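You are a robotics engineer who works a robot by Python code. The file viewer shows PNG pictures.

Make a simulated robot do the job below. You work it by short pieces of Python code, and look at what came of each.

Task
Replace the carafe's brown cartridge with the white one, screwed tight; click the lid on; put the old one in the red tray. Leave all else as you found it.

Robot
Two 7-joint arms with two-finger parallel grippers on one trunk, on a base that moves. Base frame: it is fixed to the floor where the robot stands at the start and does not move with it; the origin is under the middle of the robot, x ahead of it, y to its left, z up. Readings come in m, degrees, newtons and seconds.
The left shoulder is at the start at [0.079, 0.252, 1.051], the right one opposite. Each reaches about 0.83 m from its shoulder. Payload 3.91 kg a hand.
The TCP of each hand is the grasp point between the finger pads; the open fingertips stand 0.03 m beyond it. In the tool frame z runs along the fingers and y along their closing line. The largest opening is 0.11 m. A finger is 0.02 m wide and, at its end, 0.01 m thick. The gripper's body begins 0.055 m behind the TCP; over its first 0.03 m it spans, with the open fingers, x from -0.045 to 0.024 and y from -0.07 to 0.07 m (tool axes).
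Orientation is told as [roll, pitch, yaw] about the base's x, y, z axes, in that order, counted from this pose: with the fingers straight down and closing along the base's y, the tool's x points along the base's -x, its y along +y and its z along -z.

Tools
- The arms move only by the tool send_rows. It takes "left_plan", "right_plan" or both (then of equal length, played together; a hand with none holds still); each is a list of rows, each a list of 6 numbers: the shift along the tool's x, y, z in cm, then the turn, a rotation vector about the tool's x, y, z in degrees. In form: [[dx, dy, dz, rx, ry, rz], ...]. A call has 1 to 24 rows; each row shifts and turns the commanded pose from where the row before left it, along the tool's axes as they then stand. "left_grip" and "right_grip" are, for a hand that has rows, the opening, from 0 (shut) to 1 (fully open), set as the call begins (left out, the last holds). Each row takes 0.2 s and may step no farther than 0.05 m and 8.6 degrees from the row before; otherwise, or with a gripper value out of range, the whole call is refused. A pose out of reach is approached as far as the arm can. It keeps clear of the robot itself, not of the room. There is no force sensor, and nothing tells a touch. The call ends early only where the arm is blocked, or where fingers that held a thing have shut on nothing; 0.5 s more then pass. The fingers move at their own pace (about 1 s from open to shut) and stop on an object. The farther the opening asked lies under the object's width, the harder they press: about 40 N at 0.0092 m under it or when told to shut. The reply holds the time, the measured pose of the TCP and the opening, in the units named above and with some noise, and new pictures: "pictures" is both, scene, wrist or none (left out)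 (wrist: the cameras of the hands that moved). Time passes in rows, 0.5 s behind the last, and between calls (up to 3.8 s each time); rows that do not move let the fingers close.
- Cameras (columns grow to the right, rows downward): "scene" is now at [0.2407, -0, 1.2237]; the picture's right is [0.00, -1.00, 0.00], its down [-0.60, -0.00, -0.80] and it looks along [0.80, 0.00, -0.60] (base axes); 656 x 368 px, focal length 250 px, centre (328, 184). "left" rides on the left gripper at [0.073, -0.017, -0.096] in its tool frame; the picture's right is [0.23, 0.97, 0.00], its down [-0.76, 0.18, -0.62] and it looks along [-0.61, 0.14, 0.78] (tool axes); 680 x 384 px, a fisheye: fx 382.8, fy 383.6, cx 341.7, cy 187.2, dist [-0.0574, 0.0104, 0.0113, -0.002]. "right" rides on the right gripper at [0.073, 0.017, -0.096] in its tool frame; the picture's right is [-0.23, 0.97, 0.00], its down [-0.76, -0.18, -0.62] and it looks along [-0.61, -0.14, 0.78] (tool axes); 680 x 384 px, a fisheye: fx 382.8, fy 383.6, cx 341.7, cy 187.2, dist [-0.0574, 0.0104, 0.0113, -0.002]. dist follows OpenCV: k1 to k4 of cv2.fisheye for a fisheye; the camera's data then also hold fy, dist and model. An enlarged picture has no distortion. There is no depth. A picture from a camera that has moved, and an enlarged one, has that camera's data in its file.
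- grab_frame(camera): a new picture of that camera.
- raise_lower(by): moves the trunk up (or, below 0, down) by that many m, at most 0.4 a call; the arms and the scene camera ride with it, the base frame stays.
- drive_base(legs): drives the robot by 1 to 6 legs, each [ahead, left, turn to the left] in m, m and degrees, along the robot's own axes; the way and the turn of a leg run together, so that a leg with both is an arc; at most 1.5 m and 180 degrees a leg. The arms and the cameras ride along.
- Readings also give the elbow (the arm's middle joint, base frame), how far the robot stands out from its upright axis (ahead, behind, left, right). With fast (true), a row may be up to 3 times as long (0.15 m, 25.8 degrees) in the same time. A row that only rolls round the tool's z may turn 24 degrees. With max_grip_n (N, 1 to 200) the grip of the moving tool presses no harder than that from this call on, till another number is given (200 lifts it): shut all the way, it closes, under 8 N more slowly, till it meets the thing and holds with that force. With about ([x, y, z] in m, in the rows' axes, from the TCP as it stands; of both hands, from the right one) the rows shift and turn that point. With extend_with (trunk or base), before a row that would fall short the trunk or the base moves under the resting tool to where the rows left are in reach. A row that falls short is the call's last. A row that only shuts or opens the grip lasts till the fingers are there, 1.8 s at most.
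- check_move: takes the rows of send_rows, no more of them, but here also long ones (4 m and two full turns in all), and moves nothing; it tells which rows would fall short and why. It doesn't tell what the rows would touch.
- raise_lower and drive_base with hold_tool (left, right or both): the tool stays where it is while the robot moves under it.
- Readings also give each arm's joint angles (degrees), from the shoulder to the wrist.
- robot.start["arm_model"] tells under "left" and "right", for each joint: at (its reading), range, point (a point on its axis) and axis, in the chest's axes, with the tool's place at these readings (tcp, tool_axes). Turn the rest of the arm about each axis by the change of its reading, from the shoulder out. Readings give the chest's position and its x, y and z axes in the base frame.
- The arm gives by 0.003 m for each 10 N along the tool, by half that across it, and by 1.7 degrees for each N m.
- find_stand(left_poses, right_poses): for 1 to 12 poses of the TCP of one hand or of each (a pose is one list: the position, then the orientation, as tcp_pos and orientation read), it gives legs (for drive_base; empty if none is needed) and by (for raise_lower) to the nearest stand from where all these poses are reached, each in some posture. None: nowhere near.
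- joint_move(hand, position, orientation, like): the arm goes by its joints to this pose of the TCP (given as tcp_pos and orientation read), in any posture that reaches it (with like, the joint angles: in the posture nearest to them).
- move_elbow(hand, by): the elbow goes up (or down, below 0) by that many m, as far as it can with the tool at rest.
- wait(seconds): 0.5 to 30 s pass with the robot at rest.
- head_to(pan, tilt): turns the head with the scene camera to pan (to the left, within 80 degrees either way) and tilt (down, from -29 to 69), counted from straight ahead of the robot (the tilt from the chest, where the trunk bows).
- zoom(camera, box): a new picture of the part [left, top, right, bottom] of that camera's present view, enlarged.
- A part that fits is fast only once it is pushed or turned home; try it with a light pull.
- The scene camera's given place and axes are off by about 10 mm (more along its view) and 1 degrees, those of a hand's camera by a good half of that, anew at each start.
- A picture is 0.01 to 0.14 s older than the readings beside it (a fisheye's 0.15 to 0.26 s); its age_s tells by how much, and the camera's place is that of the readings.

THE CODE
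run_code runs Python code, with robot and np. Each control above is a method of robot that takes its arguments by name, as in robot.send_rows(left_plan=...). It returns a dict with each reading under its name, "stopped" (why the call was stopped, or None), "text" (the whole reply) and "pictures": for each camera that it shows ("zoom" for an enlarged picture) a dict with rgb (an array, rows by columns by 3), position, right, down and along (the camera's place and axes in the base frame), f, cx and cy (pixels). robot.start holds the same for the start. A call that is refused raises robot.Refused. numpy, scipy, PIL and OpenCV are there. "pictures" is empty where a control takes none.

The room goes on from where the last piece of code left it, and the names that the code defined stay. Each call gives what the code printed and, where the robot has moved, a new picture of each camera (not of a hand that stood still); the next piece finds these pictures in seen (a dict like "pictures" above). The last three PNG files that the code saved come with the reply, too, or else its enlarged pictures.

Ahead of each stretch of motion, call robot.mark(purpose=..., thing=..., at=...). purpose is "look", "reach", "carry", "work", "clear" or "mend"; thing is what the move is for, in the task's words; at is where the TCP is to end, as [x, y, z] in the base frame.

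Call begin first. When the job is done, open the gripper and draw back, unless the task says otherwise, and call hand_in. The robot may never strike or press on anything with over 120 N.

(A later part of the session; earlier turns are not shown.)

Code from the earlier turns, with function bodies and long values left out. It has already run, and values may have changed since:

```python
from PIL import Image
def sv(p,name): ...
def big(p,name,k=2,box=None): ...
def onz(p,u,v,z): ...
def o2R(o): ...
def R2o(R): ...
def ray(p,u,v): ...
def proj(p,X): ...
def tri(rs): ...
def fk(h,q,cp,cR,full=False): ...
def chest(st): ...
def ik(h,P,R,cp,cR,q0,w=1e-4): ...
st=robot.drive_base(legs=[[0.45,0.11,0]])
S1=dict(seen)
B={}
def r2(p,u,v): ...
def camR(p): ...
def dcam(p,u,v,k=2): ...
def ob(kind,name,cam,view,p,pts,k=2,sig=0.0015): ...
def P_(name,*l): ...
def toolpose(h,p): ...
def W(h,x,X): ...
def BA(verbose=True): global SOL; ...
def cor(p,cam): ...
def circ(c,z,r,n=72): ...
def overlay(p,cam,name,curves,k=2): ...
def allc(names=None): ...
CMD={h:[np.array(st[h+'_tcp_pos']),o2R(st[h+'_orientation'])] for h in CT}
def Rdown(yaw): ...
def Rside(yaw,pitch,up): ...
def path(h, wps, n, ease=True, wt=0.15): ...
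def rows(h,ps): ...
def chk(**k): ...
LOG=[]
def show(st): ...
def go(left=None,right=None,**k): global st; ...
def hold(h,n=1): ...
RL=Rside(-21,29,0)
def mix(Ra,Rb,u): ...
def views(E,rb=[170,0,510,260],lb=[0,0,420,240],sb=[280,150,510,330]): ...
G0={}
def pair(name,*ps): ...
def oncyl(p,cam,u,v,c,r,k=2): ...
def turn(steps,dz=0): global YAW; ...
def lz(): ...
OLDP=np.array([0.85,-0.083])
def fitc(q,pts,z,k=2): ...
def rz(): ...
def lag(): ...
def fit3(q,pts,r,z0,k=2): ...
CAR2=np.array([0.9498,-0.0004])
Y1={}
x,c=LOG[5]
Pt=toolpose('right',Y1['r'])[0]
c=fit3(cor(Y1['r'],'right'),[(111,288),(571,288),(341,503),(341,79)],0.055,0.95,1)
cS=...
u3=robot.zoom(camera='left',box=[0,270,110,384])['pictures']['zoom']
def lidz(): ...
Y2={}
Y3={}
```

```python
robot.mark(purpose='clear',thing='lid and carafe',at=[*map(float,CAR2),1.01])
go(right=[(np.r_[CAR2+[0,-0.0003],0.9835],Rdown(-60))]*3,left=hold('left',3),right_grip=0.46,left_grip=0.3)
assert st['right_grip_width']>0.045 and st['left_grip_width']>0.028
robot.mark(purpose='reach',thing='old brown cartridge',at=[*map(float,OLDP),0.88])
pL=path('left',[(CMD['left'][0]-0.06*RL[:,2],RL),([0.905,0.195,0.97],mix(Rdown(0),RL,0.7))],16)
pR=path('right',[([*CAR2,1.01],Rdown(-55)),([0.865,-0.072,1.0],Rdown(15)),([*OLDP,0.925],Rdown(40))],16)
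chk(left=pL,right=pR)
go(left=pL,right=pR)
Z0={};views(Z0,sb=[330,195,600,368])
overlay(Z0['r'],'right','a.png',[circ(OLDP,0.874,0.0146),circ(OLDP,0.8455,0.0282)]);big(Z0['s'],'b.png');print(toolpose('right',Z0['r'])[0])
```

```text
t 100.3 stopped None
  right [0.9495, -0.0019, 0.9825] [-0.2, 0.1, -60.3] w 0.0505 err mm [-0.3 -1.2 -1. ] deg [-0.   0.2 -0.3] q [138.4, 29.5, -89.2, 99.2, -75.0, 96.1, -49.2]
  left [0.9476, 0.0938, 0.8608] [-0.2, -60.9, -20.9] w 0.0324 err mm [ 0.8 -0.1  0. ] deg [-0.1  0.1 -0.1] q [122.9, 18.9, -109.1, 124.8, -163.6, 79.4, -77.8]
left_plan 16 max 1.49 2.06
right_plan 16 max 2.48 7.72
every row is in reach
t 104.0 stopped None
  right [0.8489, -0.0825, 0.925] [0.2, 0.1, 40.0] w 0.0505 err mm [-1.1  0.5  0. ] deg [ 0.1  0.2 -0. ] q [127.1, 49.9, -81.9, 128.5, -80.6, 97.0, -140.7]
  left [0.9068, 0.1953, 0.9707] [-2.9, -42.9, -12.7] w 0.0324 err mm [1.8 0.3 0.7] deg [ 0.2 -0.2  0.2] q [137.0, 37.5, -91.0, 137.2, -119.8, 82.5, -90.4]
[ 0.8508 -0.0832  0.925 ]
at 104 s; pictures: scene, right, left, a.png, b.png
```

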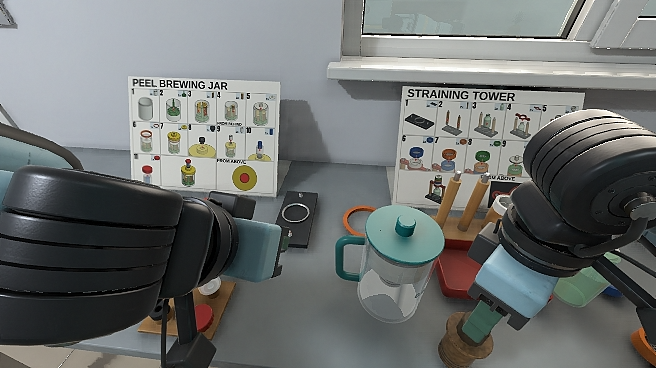

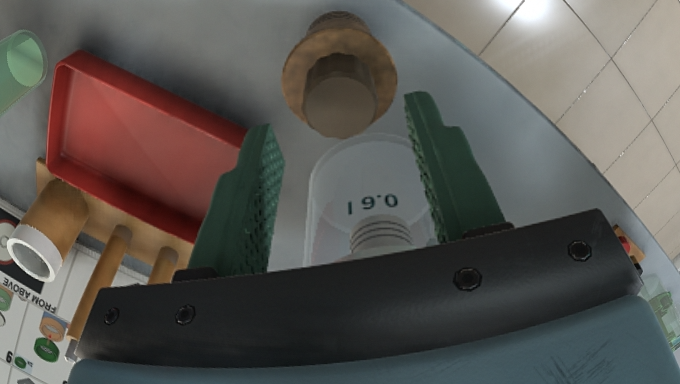

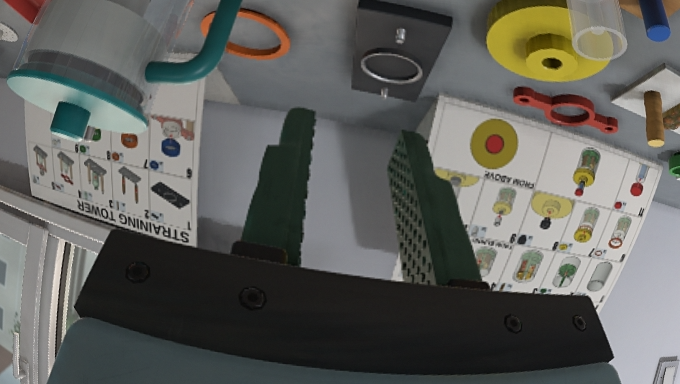

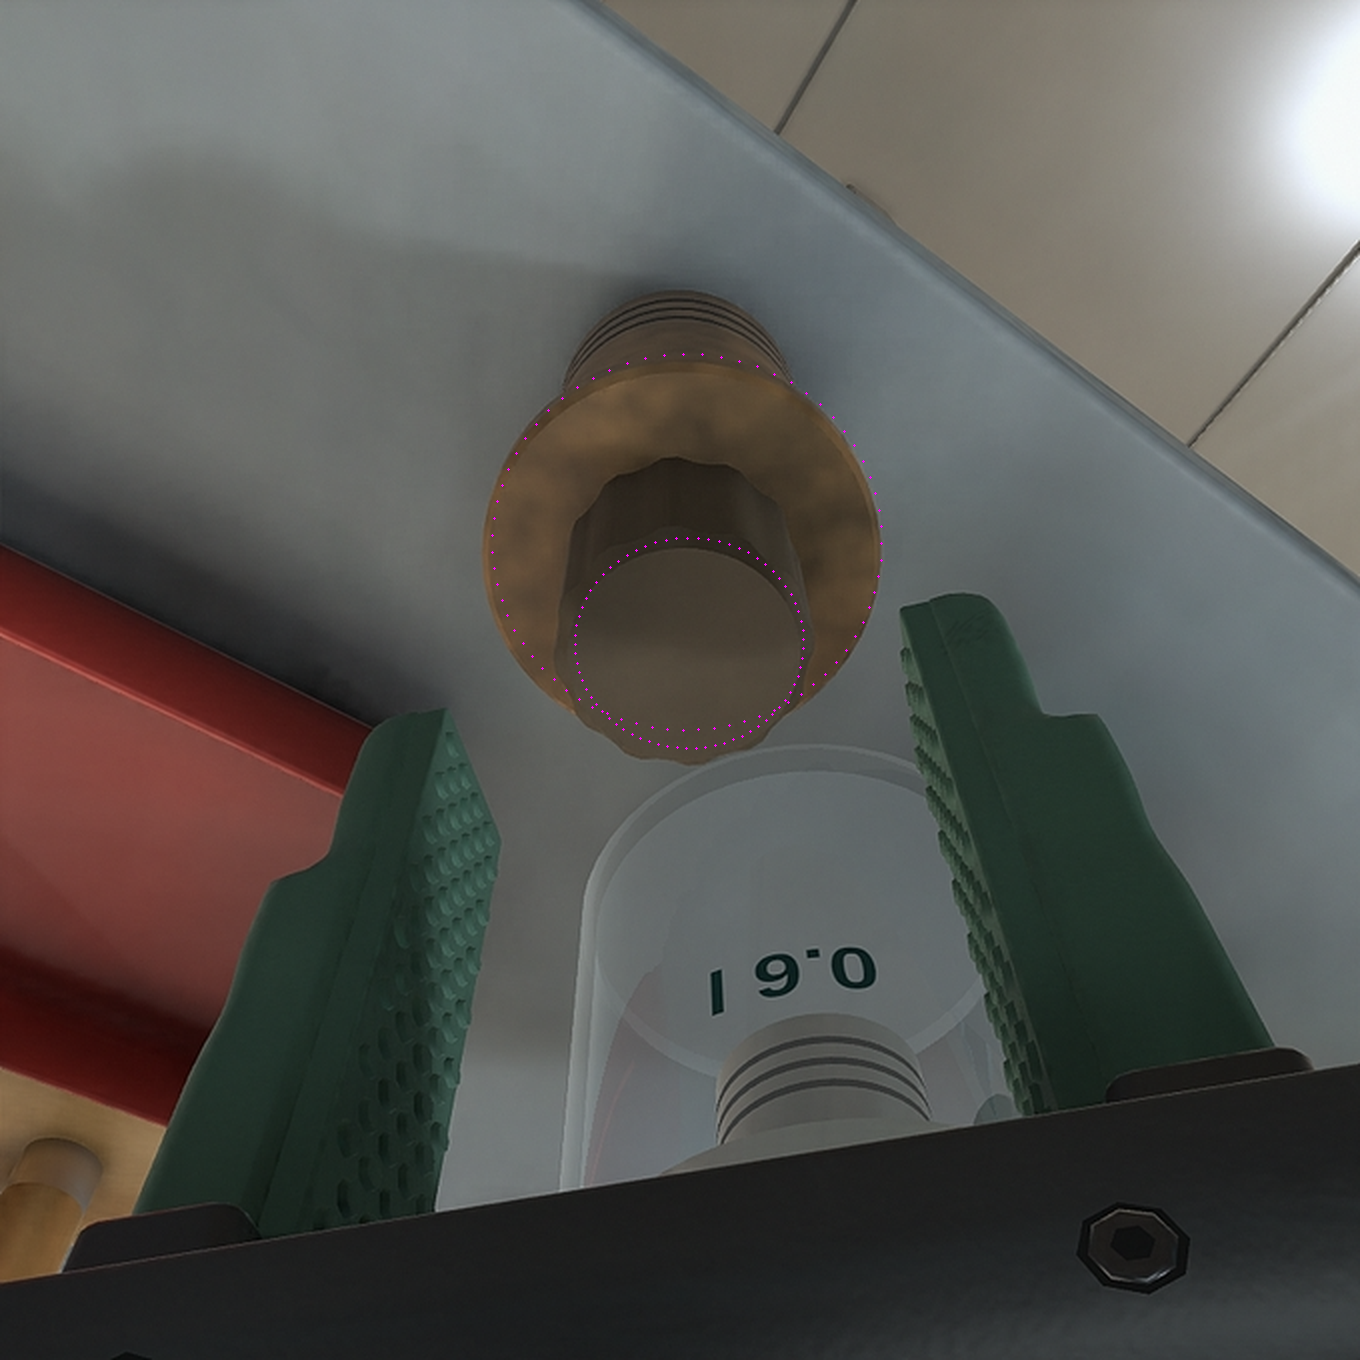

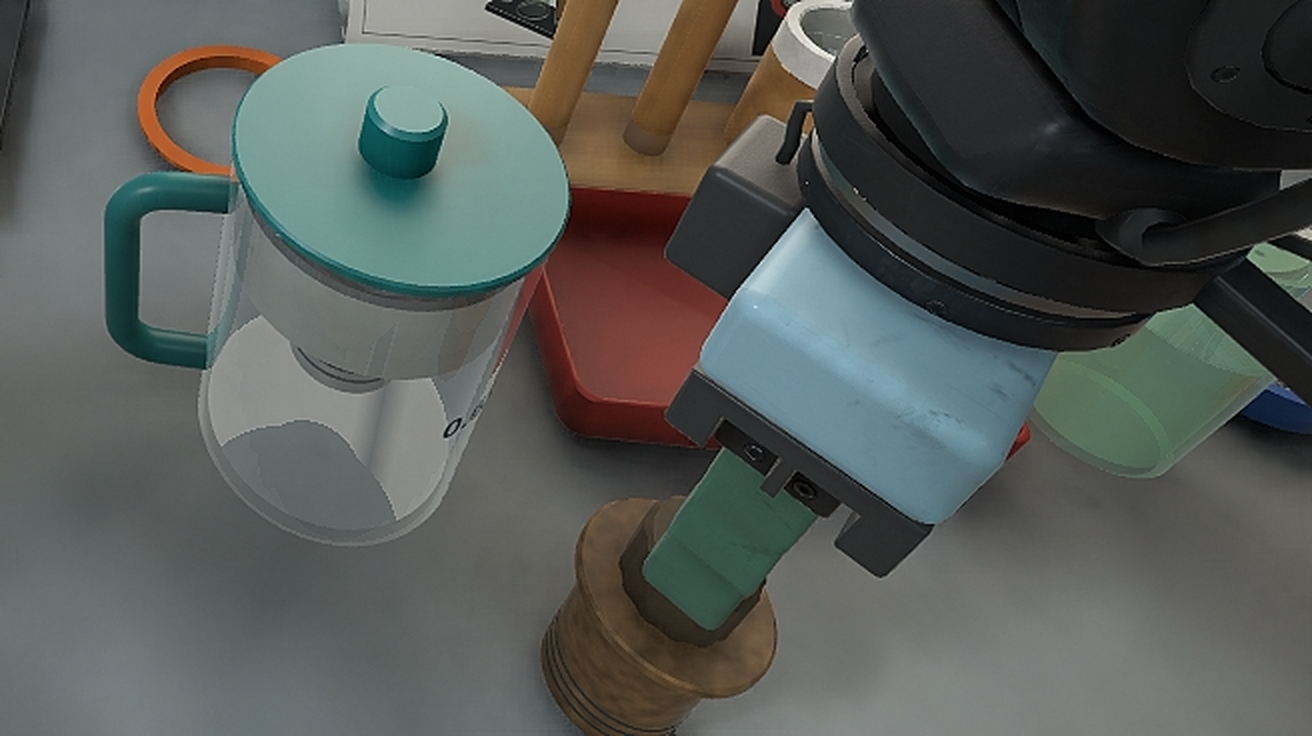

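```python
go(right=path('right',[([0.8503,-0.083,0.881],Rdown(40))],5))
go(right=hold('right'),right_grip=0)
assert 0.030<st['right_grip_width']<0.036
T0=rz()
TR=np.array([0.988,-0.195])
robot.mark(purpose='carry',thing='old brown cartridge',at=[*map(float,TR),0.883])
pl=path('right',[([0.851,-0.086,0.92],Rdown(39)),([0.89,-0.155,0.94],Rdown(27)),([0.975,-0.193,0.935],Rdown(12)),([*TR,0.892],Rdown(10))],12)+[(np.r_[TR,z],Rdown(10)) for z in(0.8865,0.8835)]
chk(right=pl)
go(right=pl)
T1=rz();pair('a.png',T0,T1)
big(robot.zoom(camera='scene',box=[400,195,600,310])['pictures']['zoom'],'b.png')
```

```text
t 105.5 stopped None
  right [0.8503, -0.0847, 0.8817] [0.1, 0.1, 39.9] w 0.0505 err mm [ 0.  -1.7  0.7] deg [ 0.   0.1 -0.1] q [121.8, 50.5, -84.7, 129.5, -87.5, 93.8, -141.0]
  left [0.9066, 0.1952, 0.9705] [-2.9, -42.9, -12.7] w 0.0324 err mm [1.6 0.2 0.5] deg [ 0.2 -0.2  0.2] q [137.0, 37.4, -91.1, 137.3, -119.8, 82.5, -90.3]
t 106.0 stopped None
  right [0.8503, -0.0847, 0.8818] [0.1, 0.1, 39.9] w 0.0329 err mm [ 0.  -1.7  0.8] deg [ 0.   0.1 -0.1] q [121.8, 50.5, -84.6, 129.5, -87.5, 93.8, -141.0]
  left [0.9066, 0.1952, 0.9705] [-2.9, -42.9, -12.7] w 0.0324 err mm [1.6 0.2 0.5] deg [ 0.2 -0.2  0.2] q [137.0, 37.4, -91.1, 137.3, -119.8, 82.5, -90.3]
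right_plan 14 max 3.14 4.09
every row is in reach
t 109.0 stopped None
  right [0.9857, -0.1963, 0.8865] [-0.1, 0.0, 10.2] w 0.0329 err mm [-2.3 -1.3  3. ] deg [-0.1 -0.   0.2] q [121.4, 53.5, -84.4, 98.7, -90.2, 94.5, -145.1]
  left [0.9067, 0.1951, 0.9706] [-2.9, -42.9, -12.7] w 0.0324 err mm [1.7 0.1 0.6] deg [ 0.2 -0.2  0.2] q [136.6, 37.4, -91.4, 137.3, -120.3, 82.4, -90.2]
at 109 s; pictures: scene, right, a.png, b.png
```

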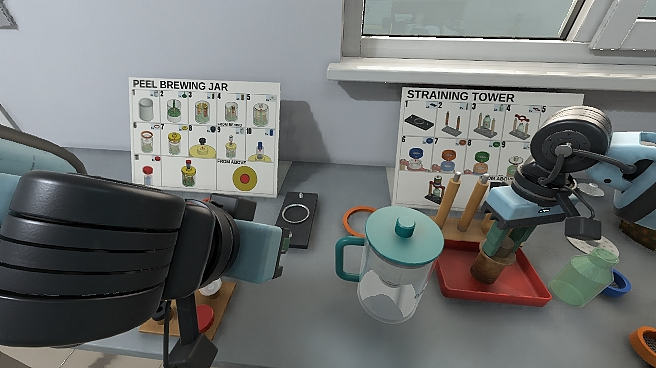

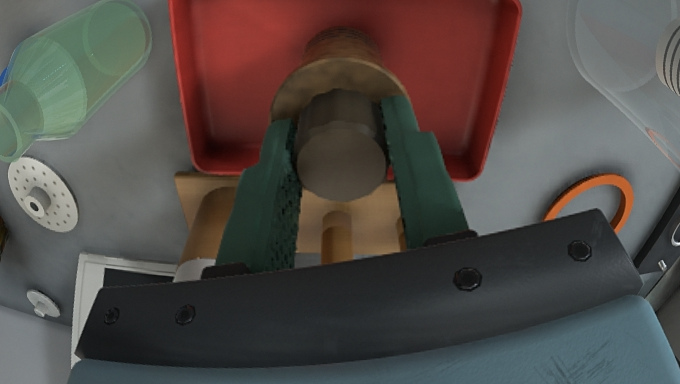

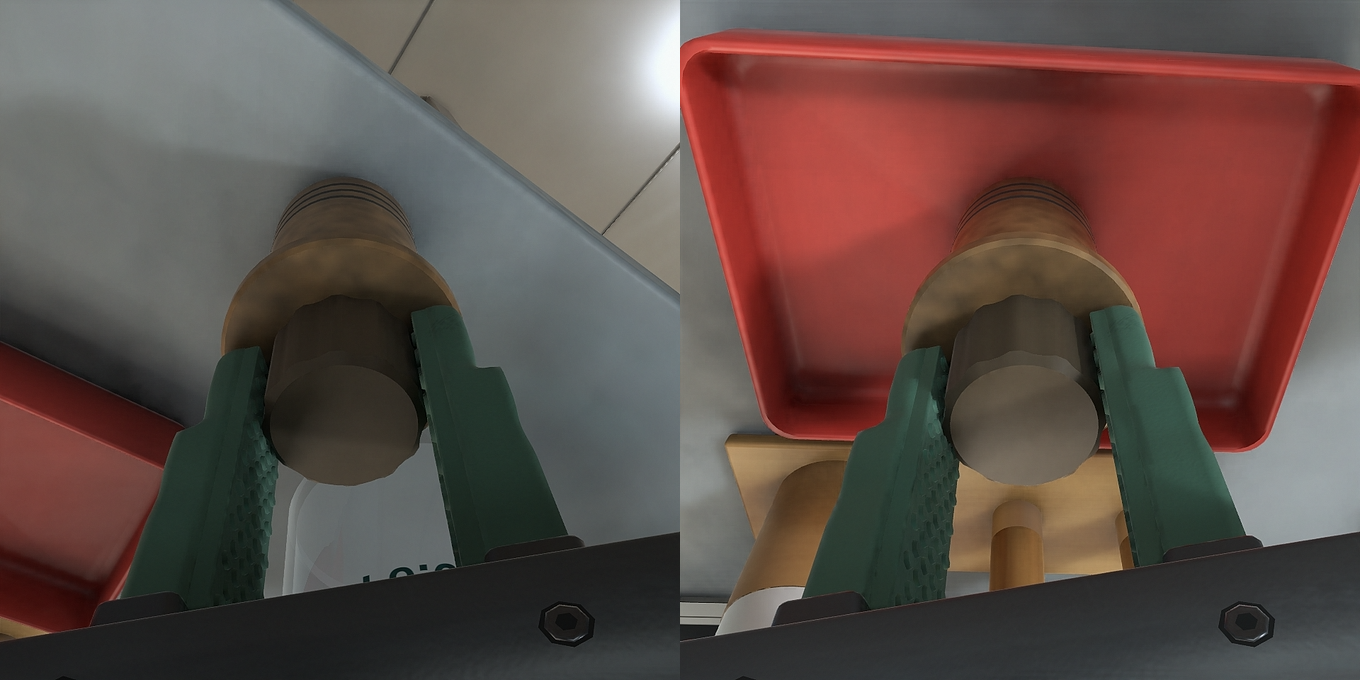

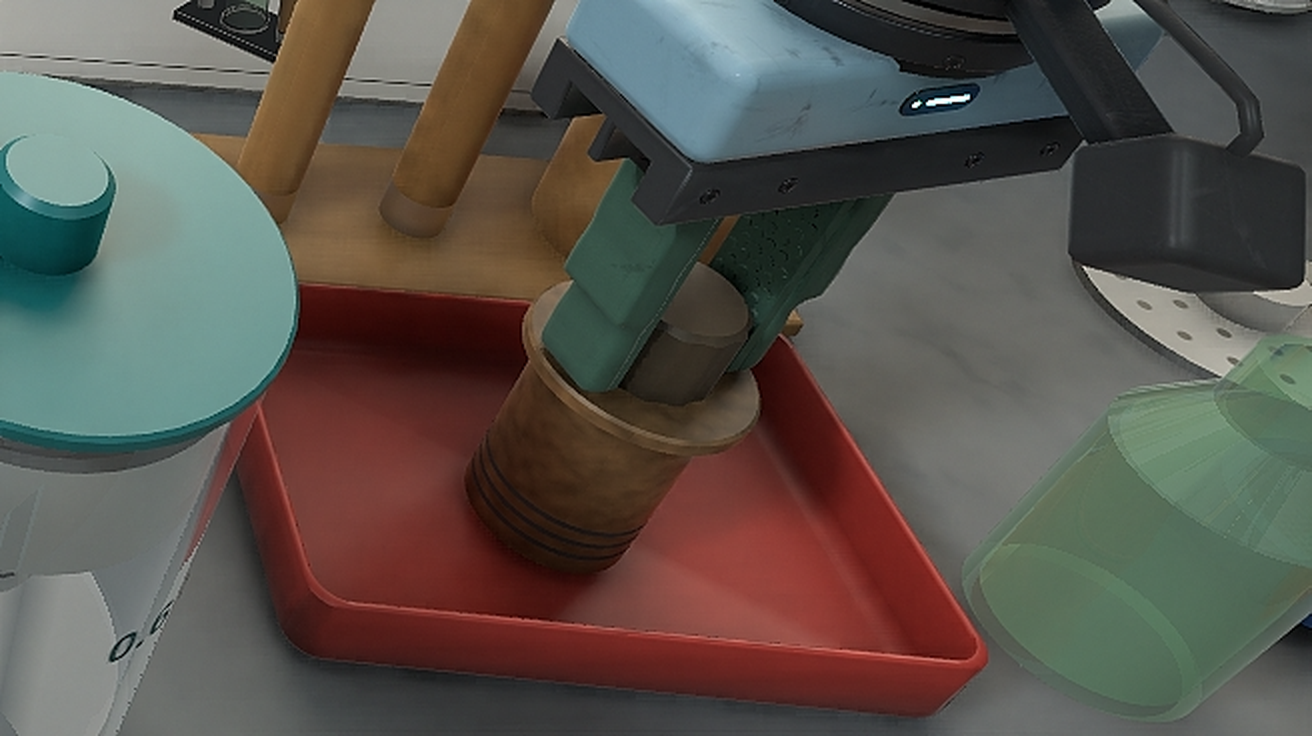

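```python
robot.mark(purpose='clear',thing='old brown cartridge',at=[0.92,-0.22,1.02])
go(right=[(np.r_[TR,0.886],Rdown(10))]*2,right_grip=0.6)
assert st['right_grip_width']>0.045
go(right=path('right',[([*TR,0.95],Rdown(10)),([0.92,-0.22,1.02],Rdown(5))],8),right_grip=1)
F1=robot.zoom(camera='scene',box=[280,195,510,325])['pictures']['zoom']
Image.fromarray(np.vstack([B['car']['rgb'],F1['rgb']])).resize((1312,1472),Image.LANCZOS).save('a.png')
F2=robot.grab_frame(camera='scene')['pictures']['scene']
Image.fromarray(np.vstack([S1['scene']['rgb'],F2['rgb']])).resize((1312,1472),Image.LANCZOS).save('b.png')
Image.fromarray(robot.zoom(camera='left',box=[0,0,230,150])['pictures']['zoom']['rgb'][::-1,::-1]).save('c.png')
```

```text
t 109.6 stopped None
  right [0.9867, -0.1963, 0.8858] [0.0, -0.1, 9.8] w 0.0658 err mm [-1.3 -1.3 -0.2] deg [ 0.  -0.1 -0.2] q [121.5, 53.5, -84.4, 98.8, -90.2, 94.6, -144.6]
  left [0.9066, 0.1952, 0.9705] [-2.9, -42.9, -12.7] w 0.0324 err mm [1.6 0.2 0.5] deg [ 0.2 -0.2  0.2] q [136.6, 37.4, -91.4, 137.3, -120.3, 82.4, -90.2]
t 111.7 stopped None
  right [0.9193, -0.2197, 1.0194] [0.1, 0.1, 4.8] w 0.11 err mm [-0.7  0.3 -0.6] deg [ 0.1  0.1 -0.2] q [134.3, 60.9, -77.1, 107.1, -77.2, 110.1, -135.6]
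  left [0.9067, 0.1953, 0.9704] [-2.9, -42.9, -12.7] w 0.0324 err mm [1.7 0.3 0.4] deg [ 0.2 -0.2  0.2] q [136.5, 37.4, -91.4, 137.3, -120.4, 82.4, -90.2]
at 112 s; pictures: scene, right, a.png, b.png, c.png
```

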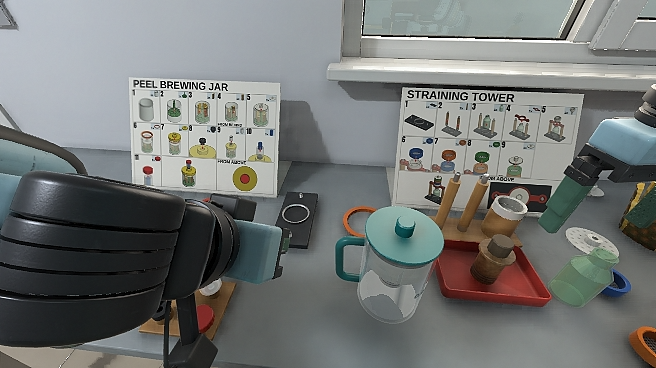

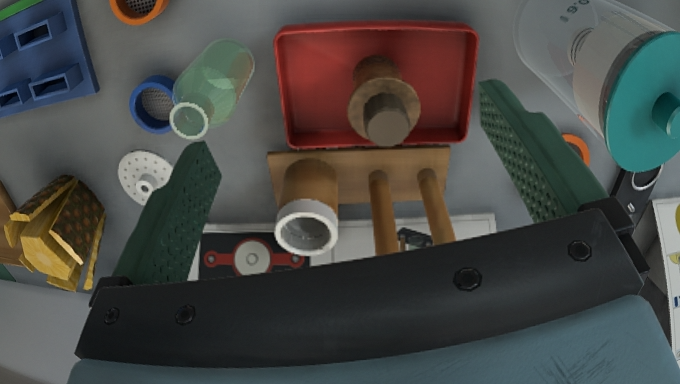

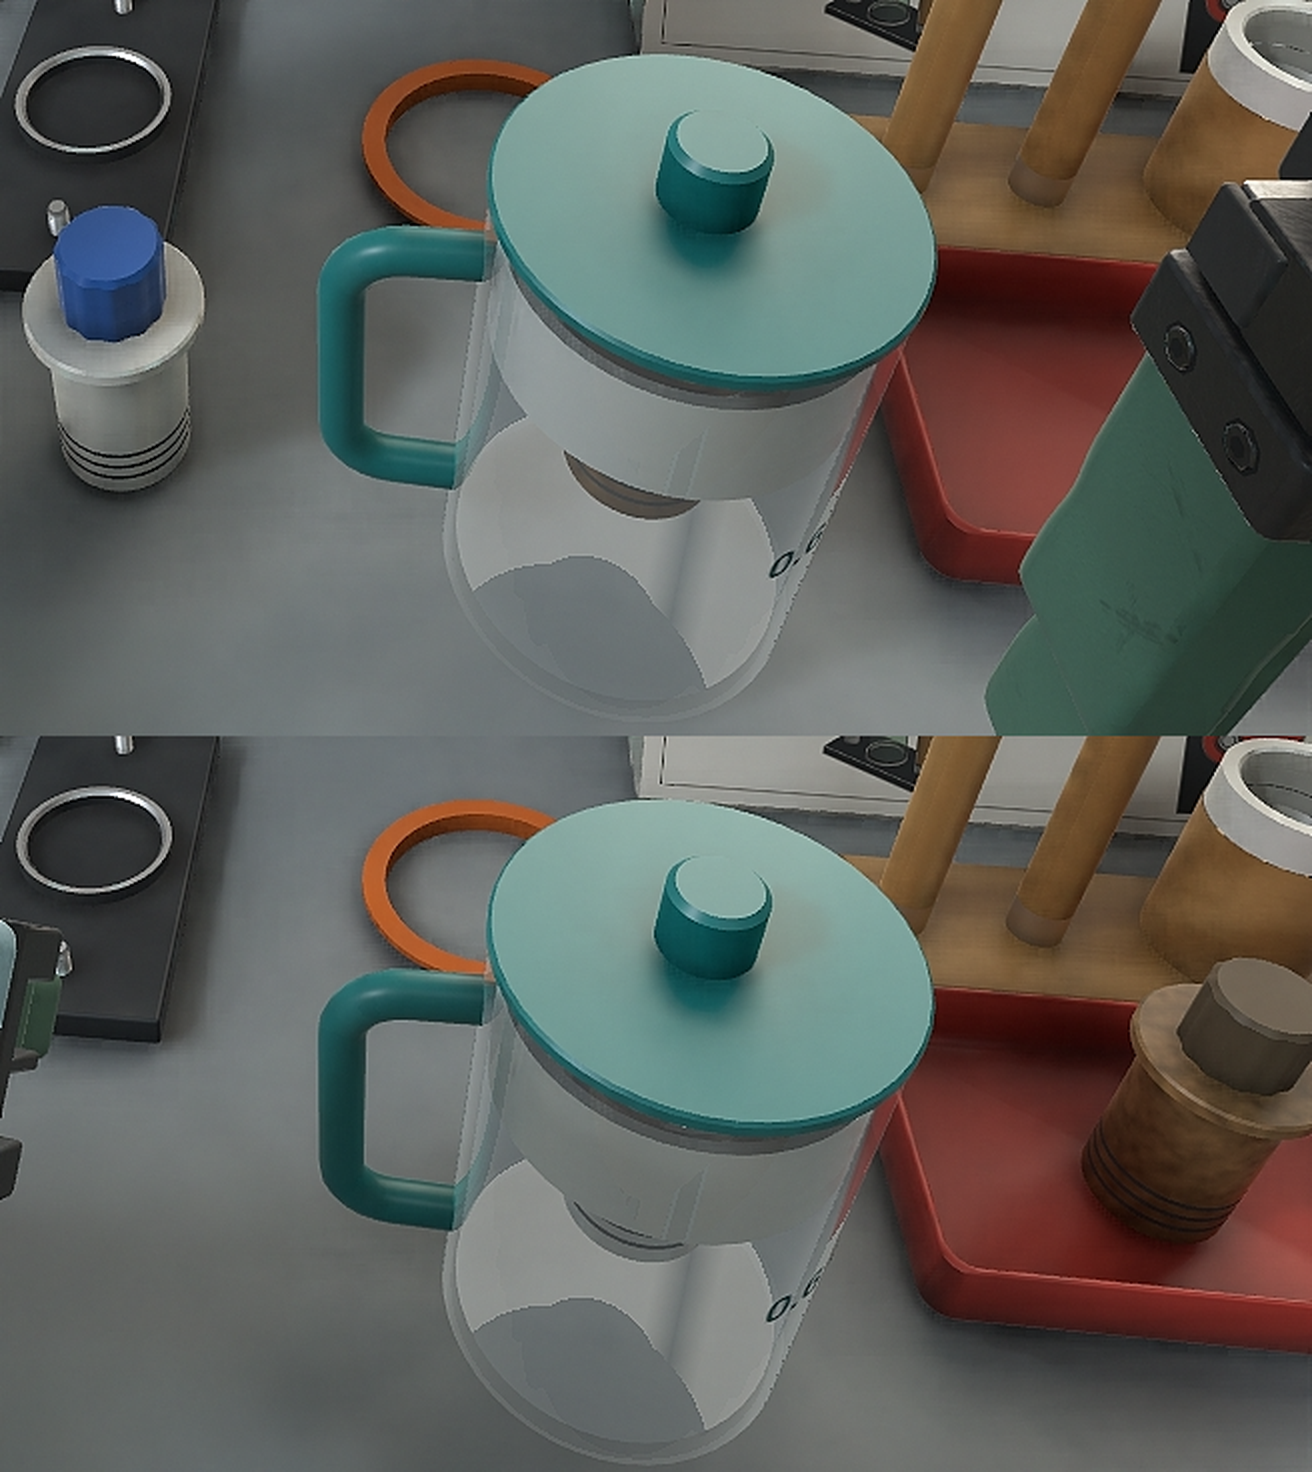

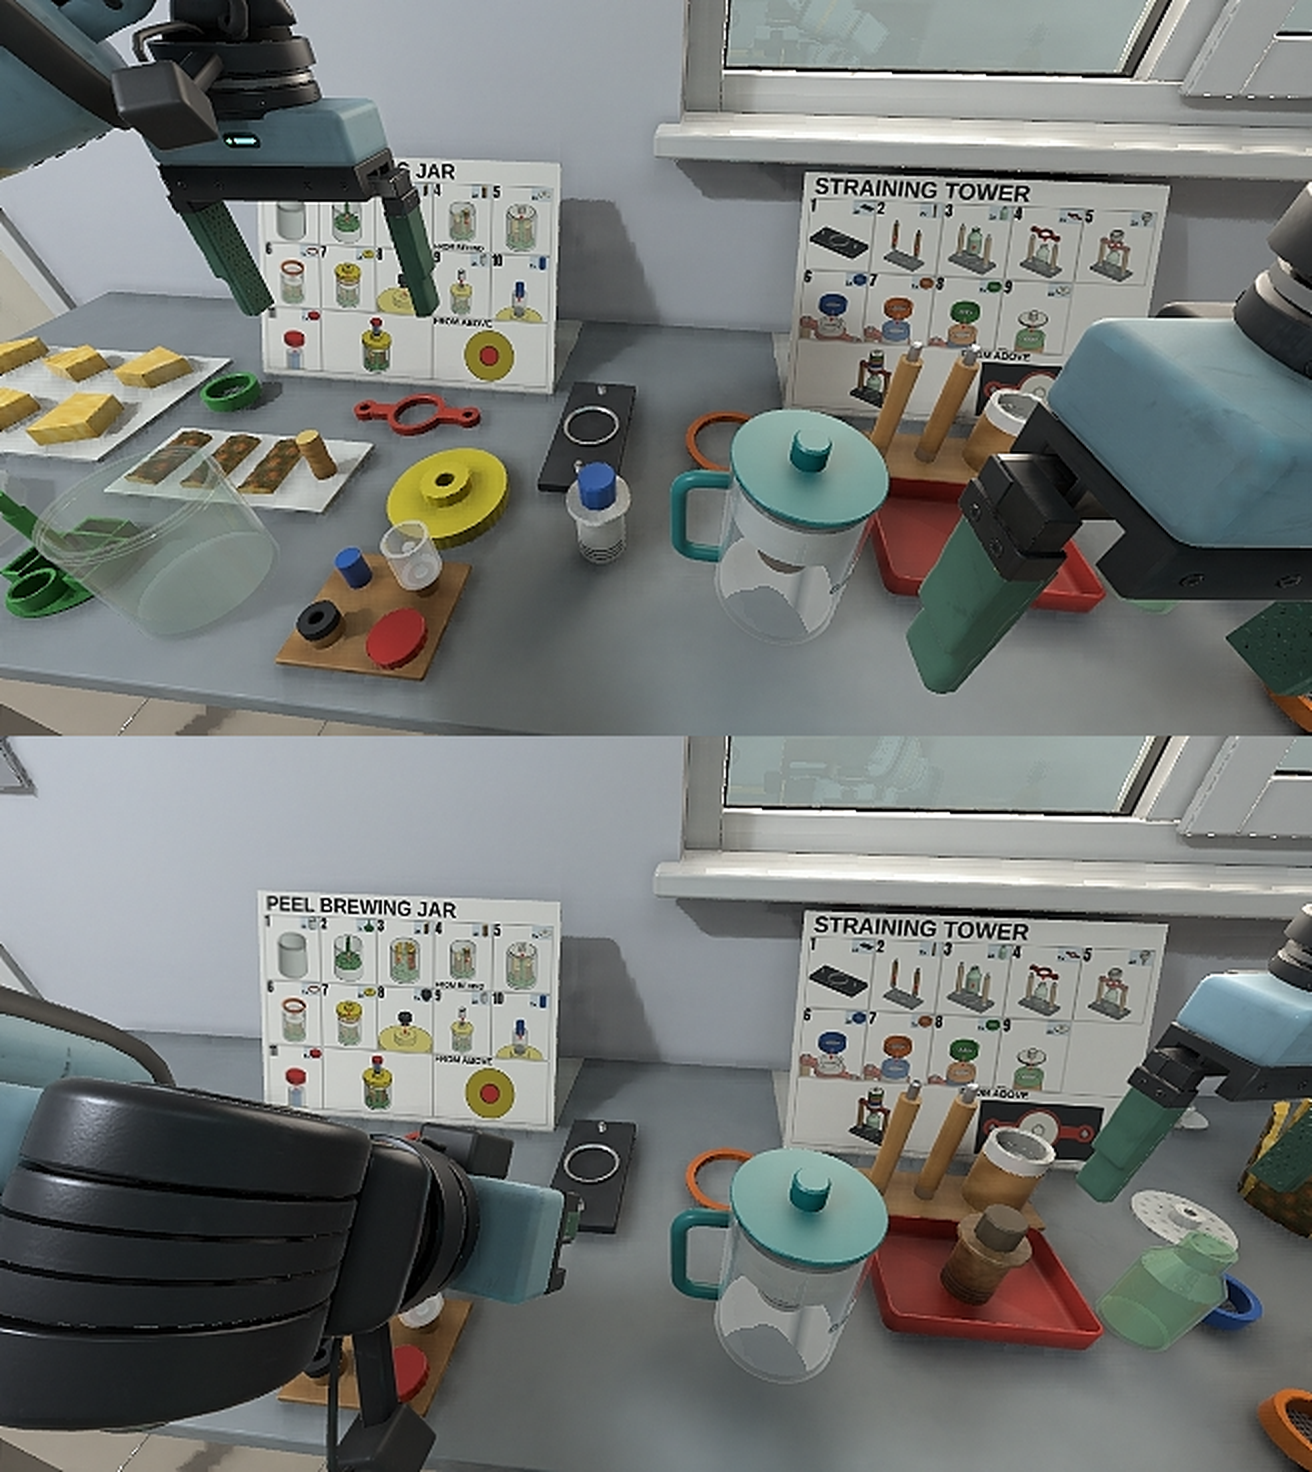

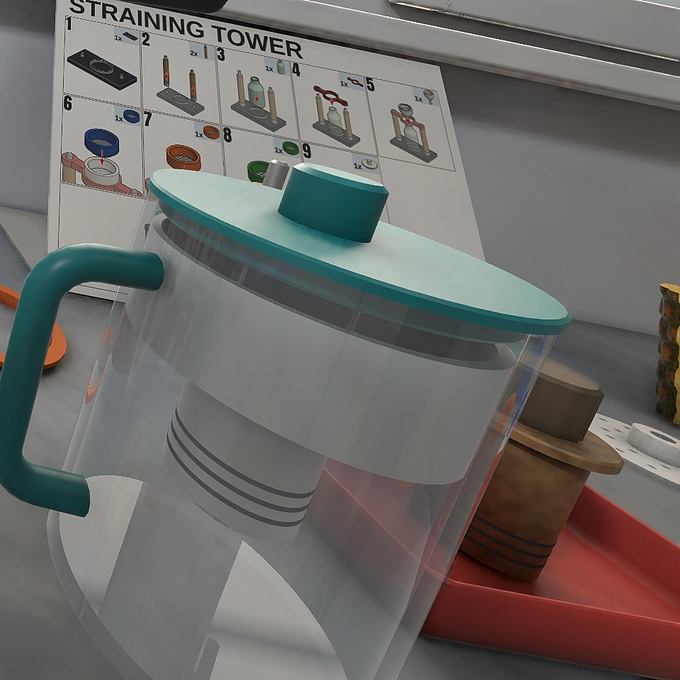

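Request:
hand_in()

```text
Handed in.
```

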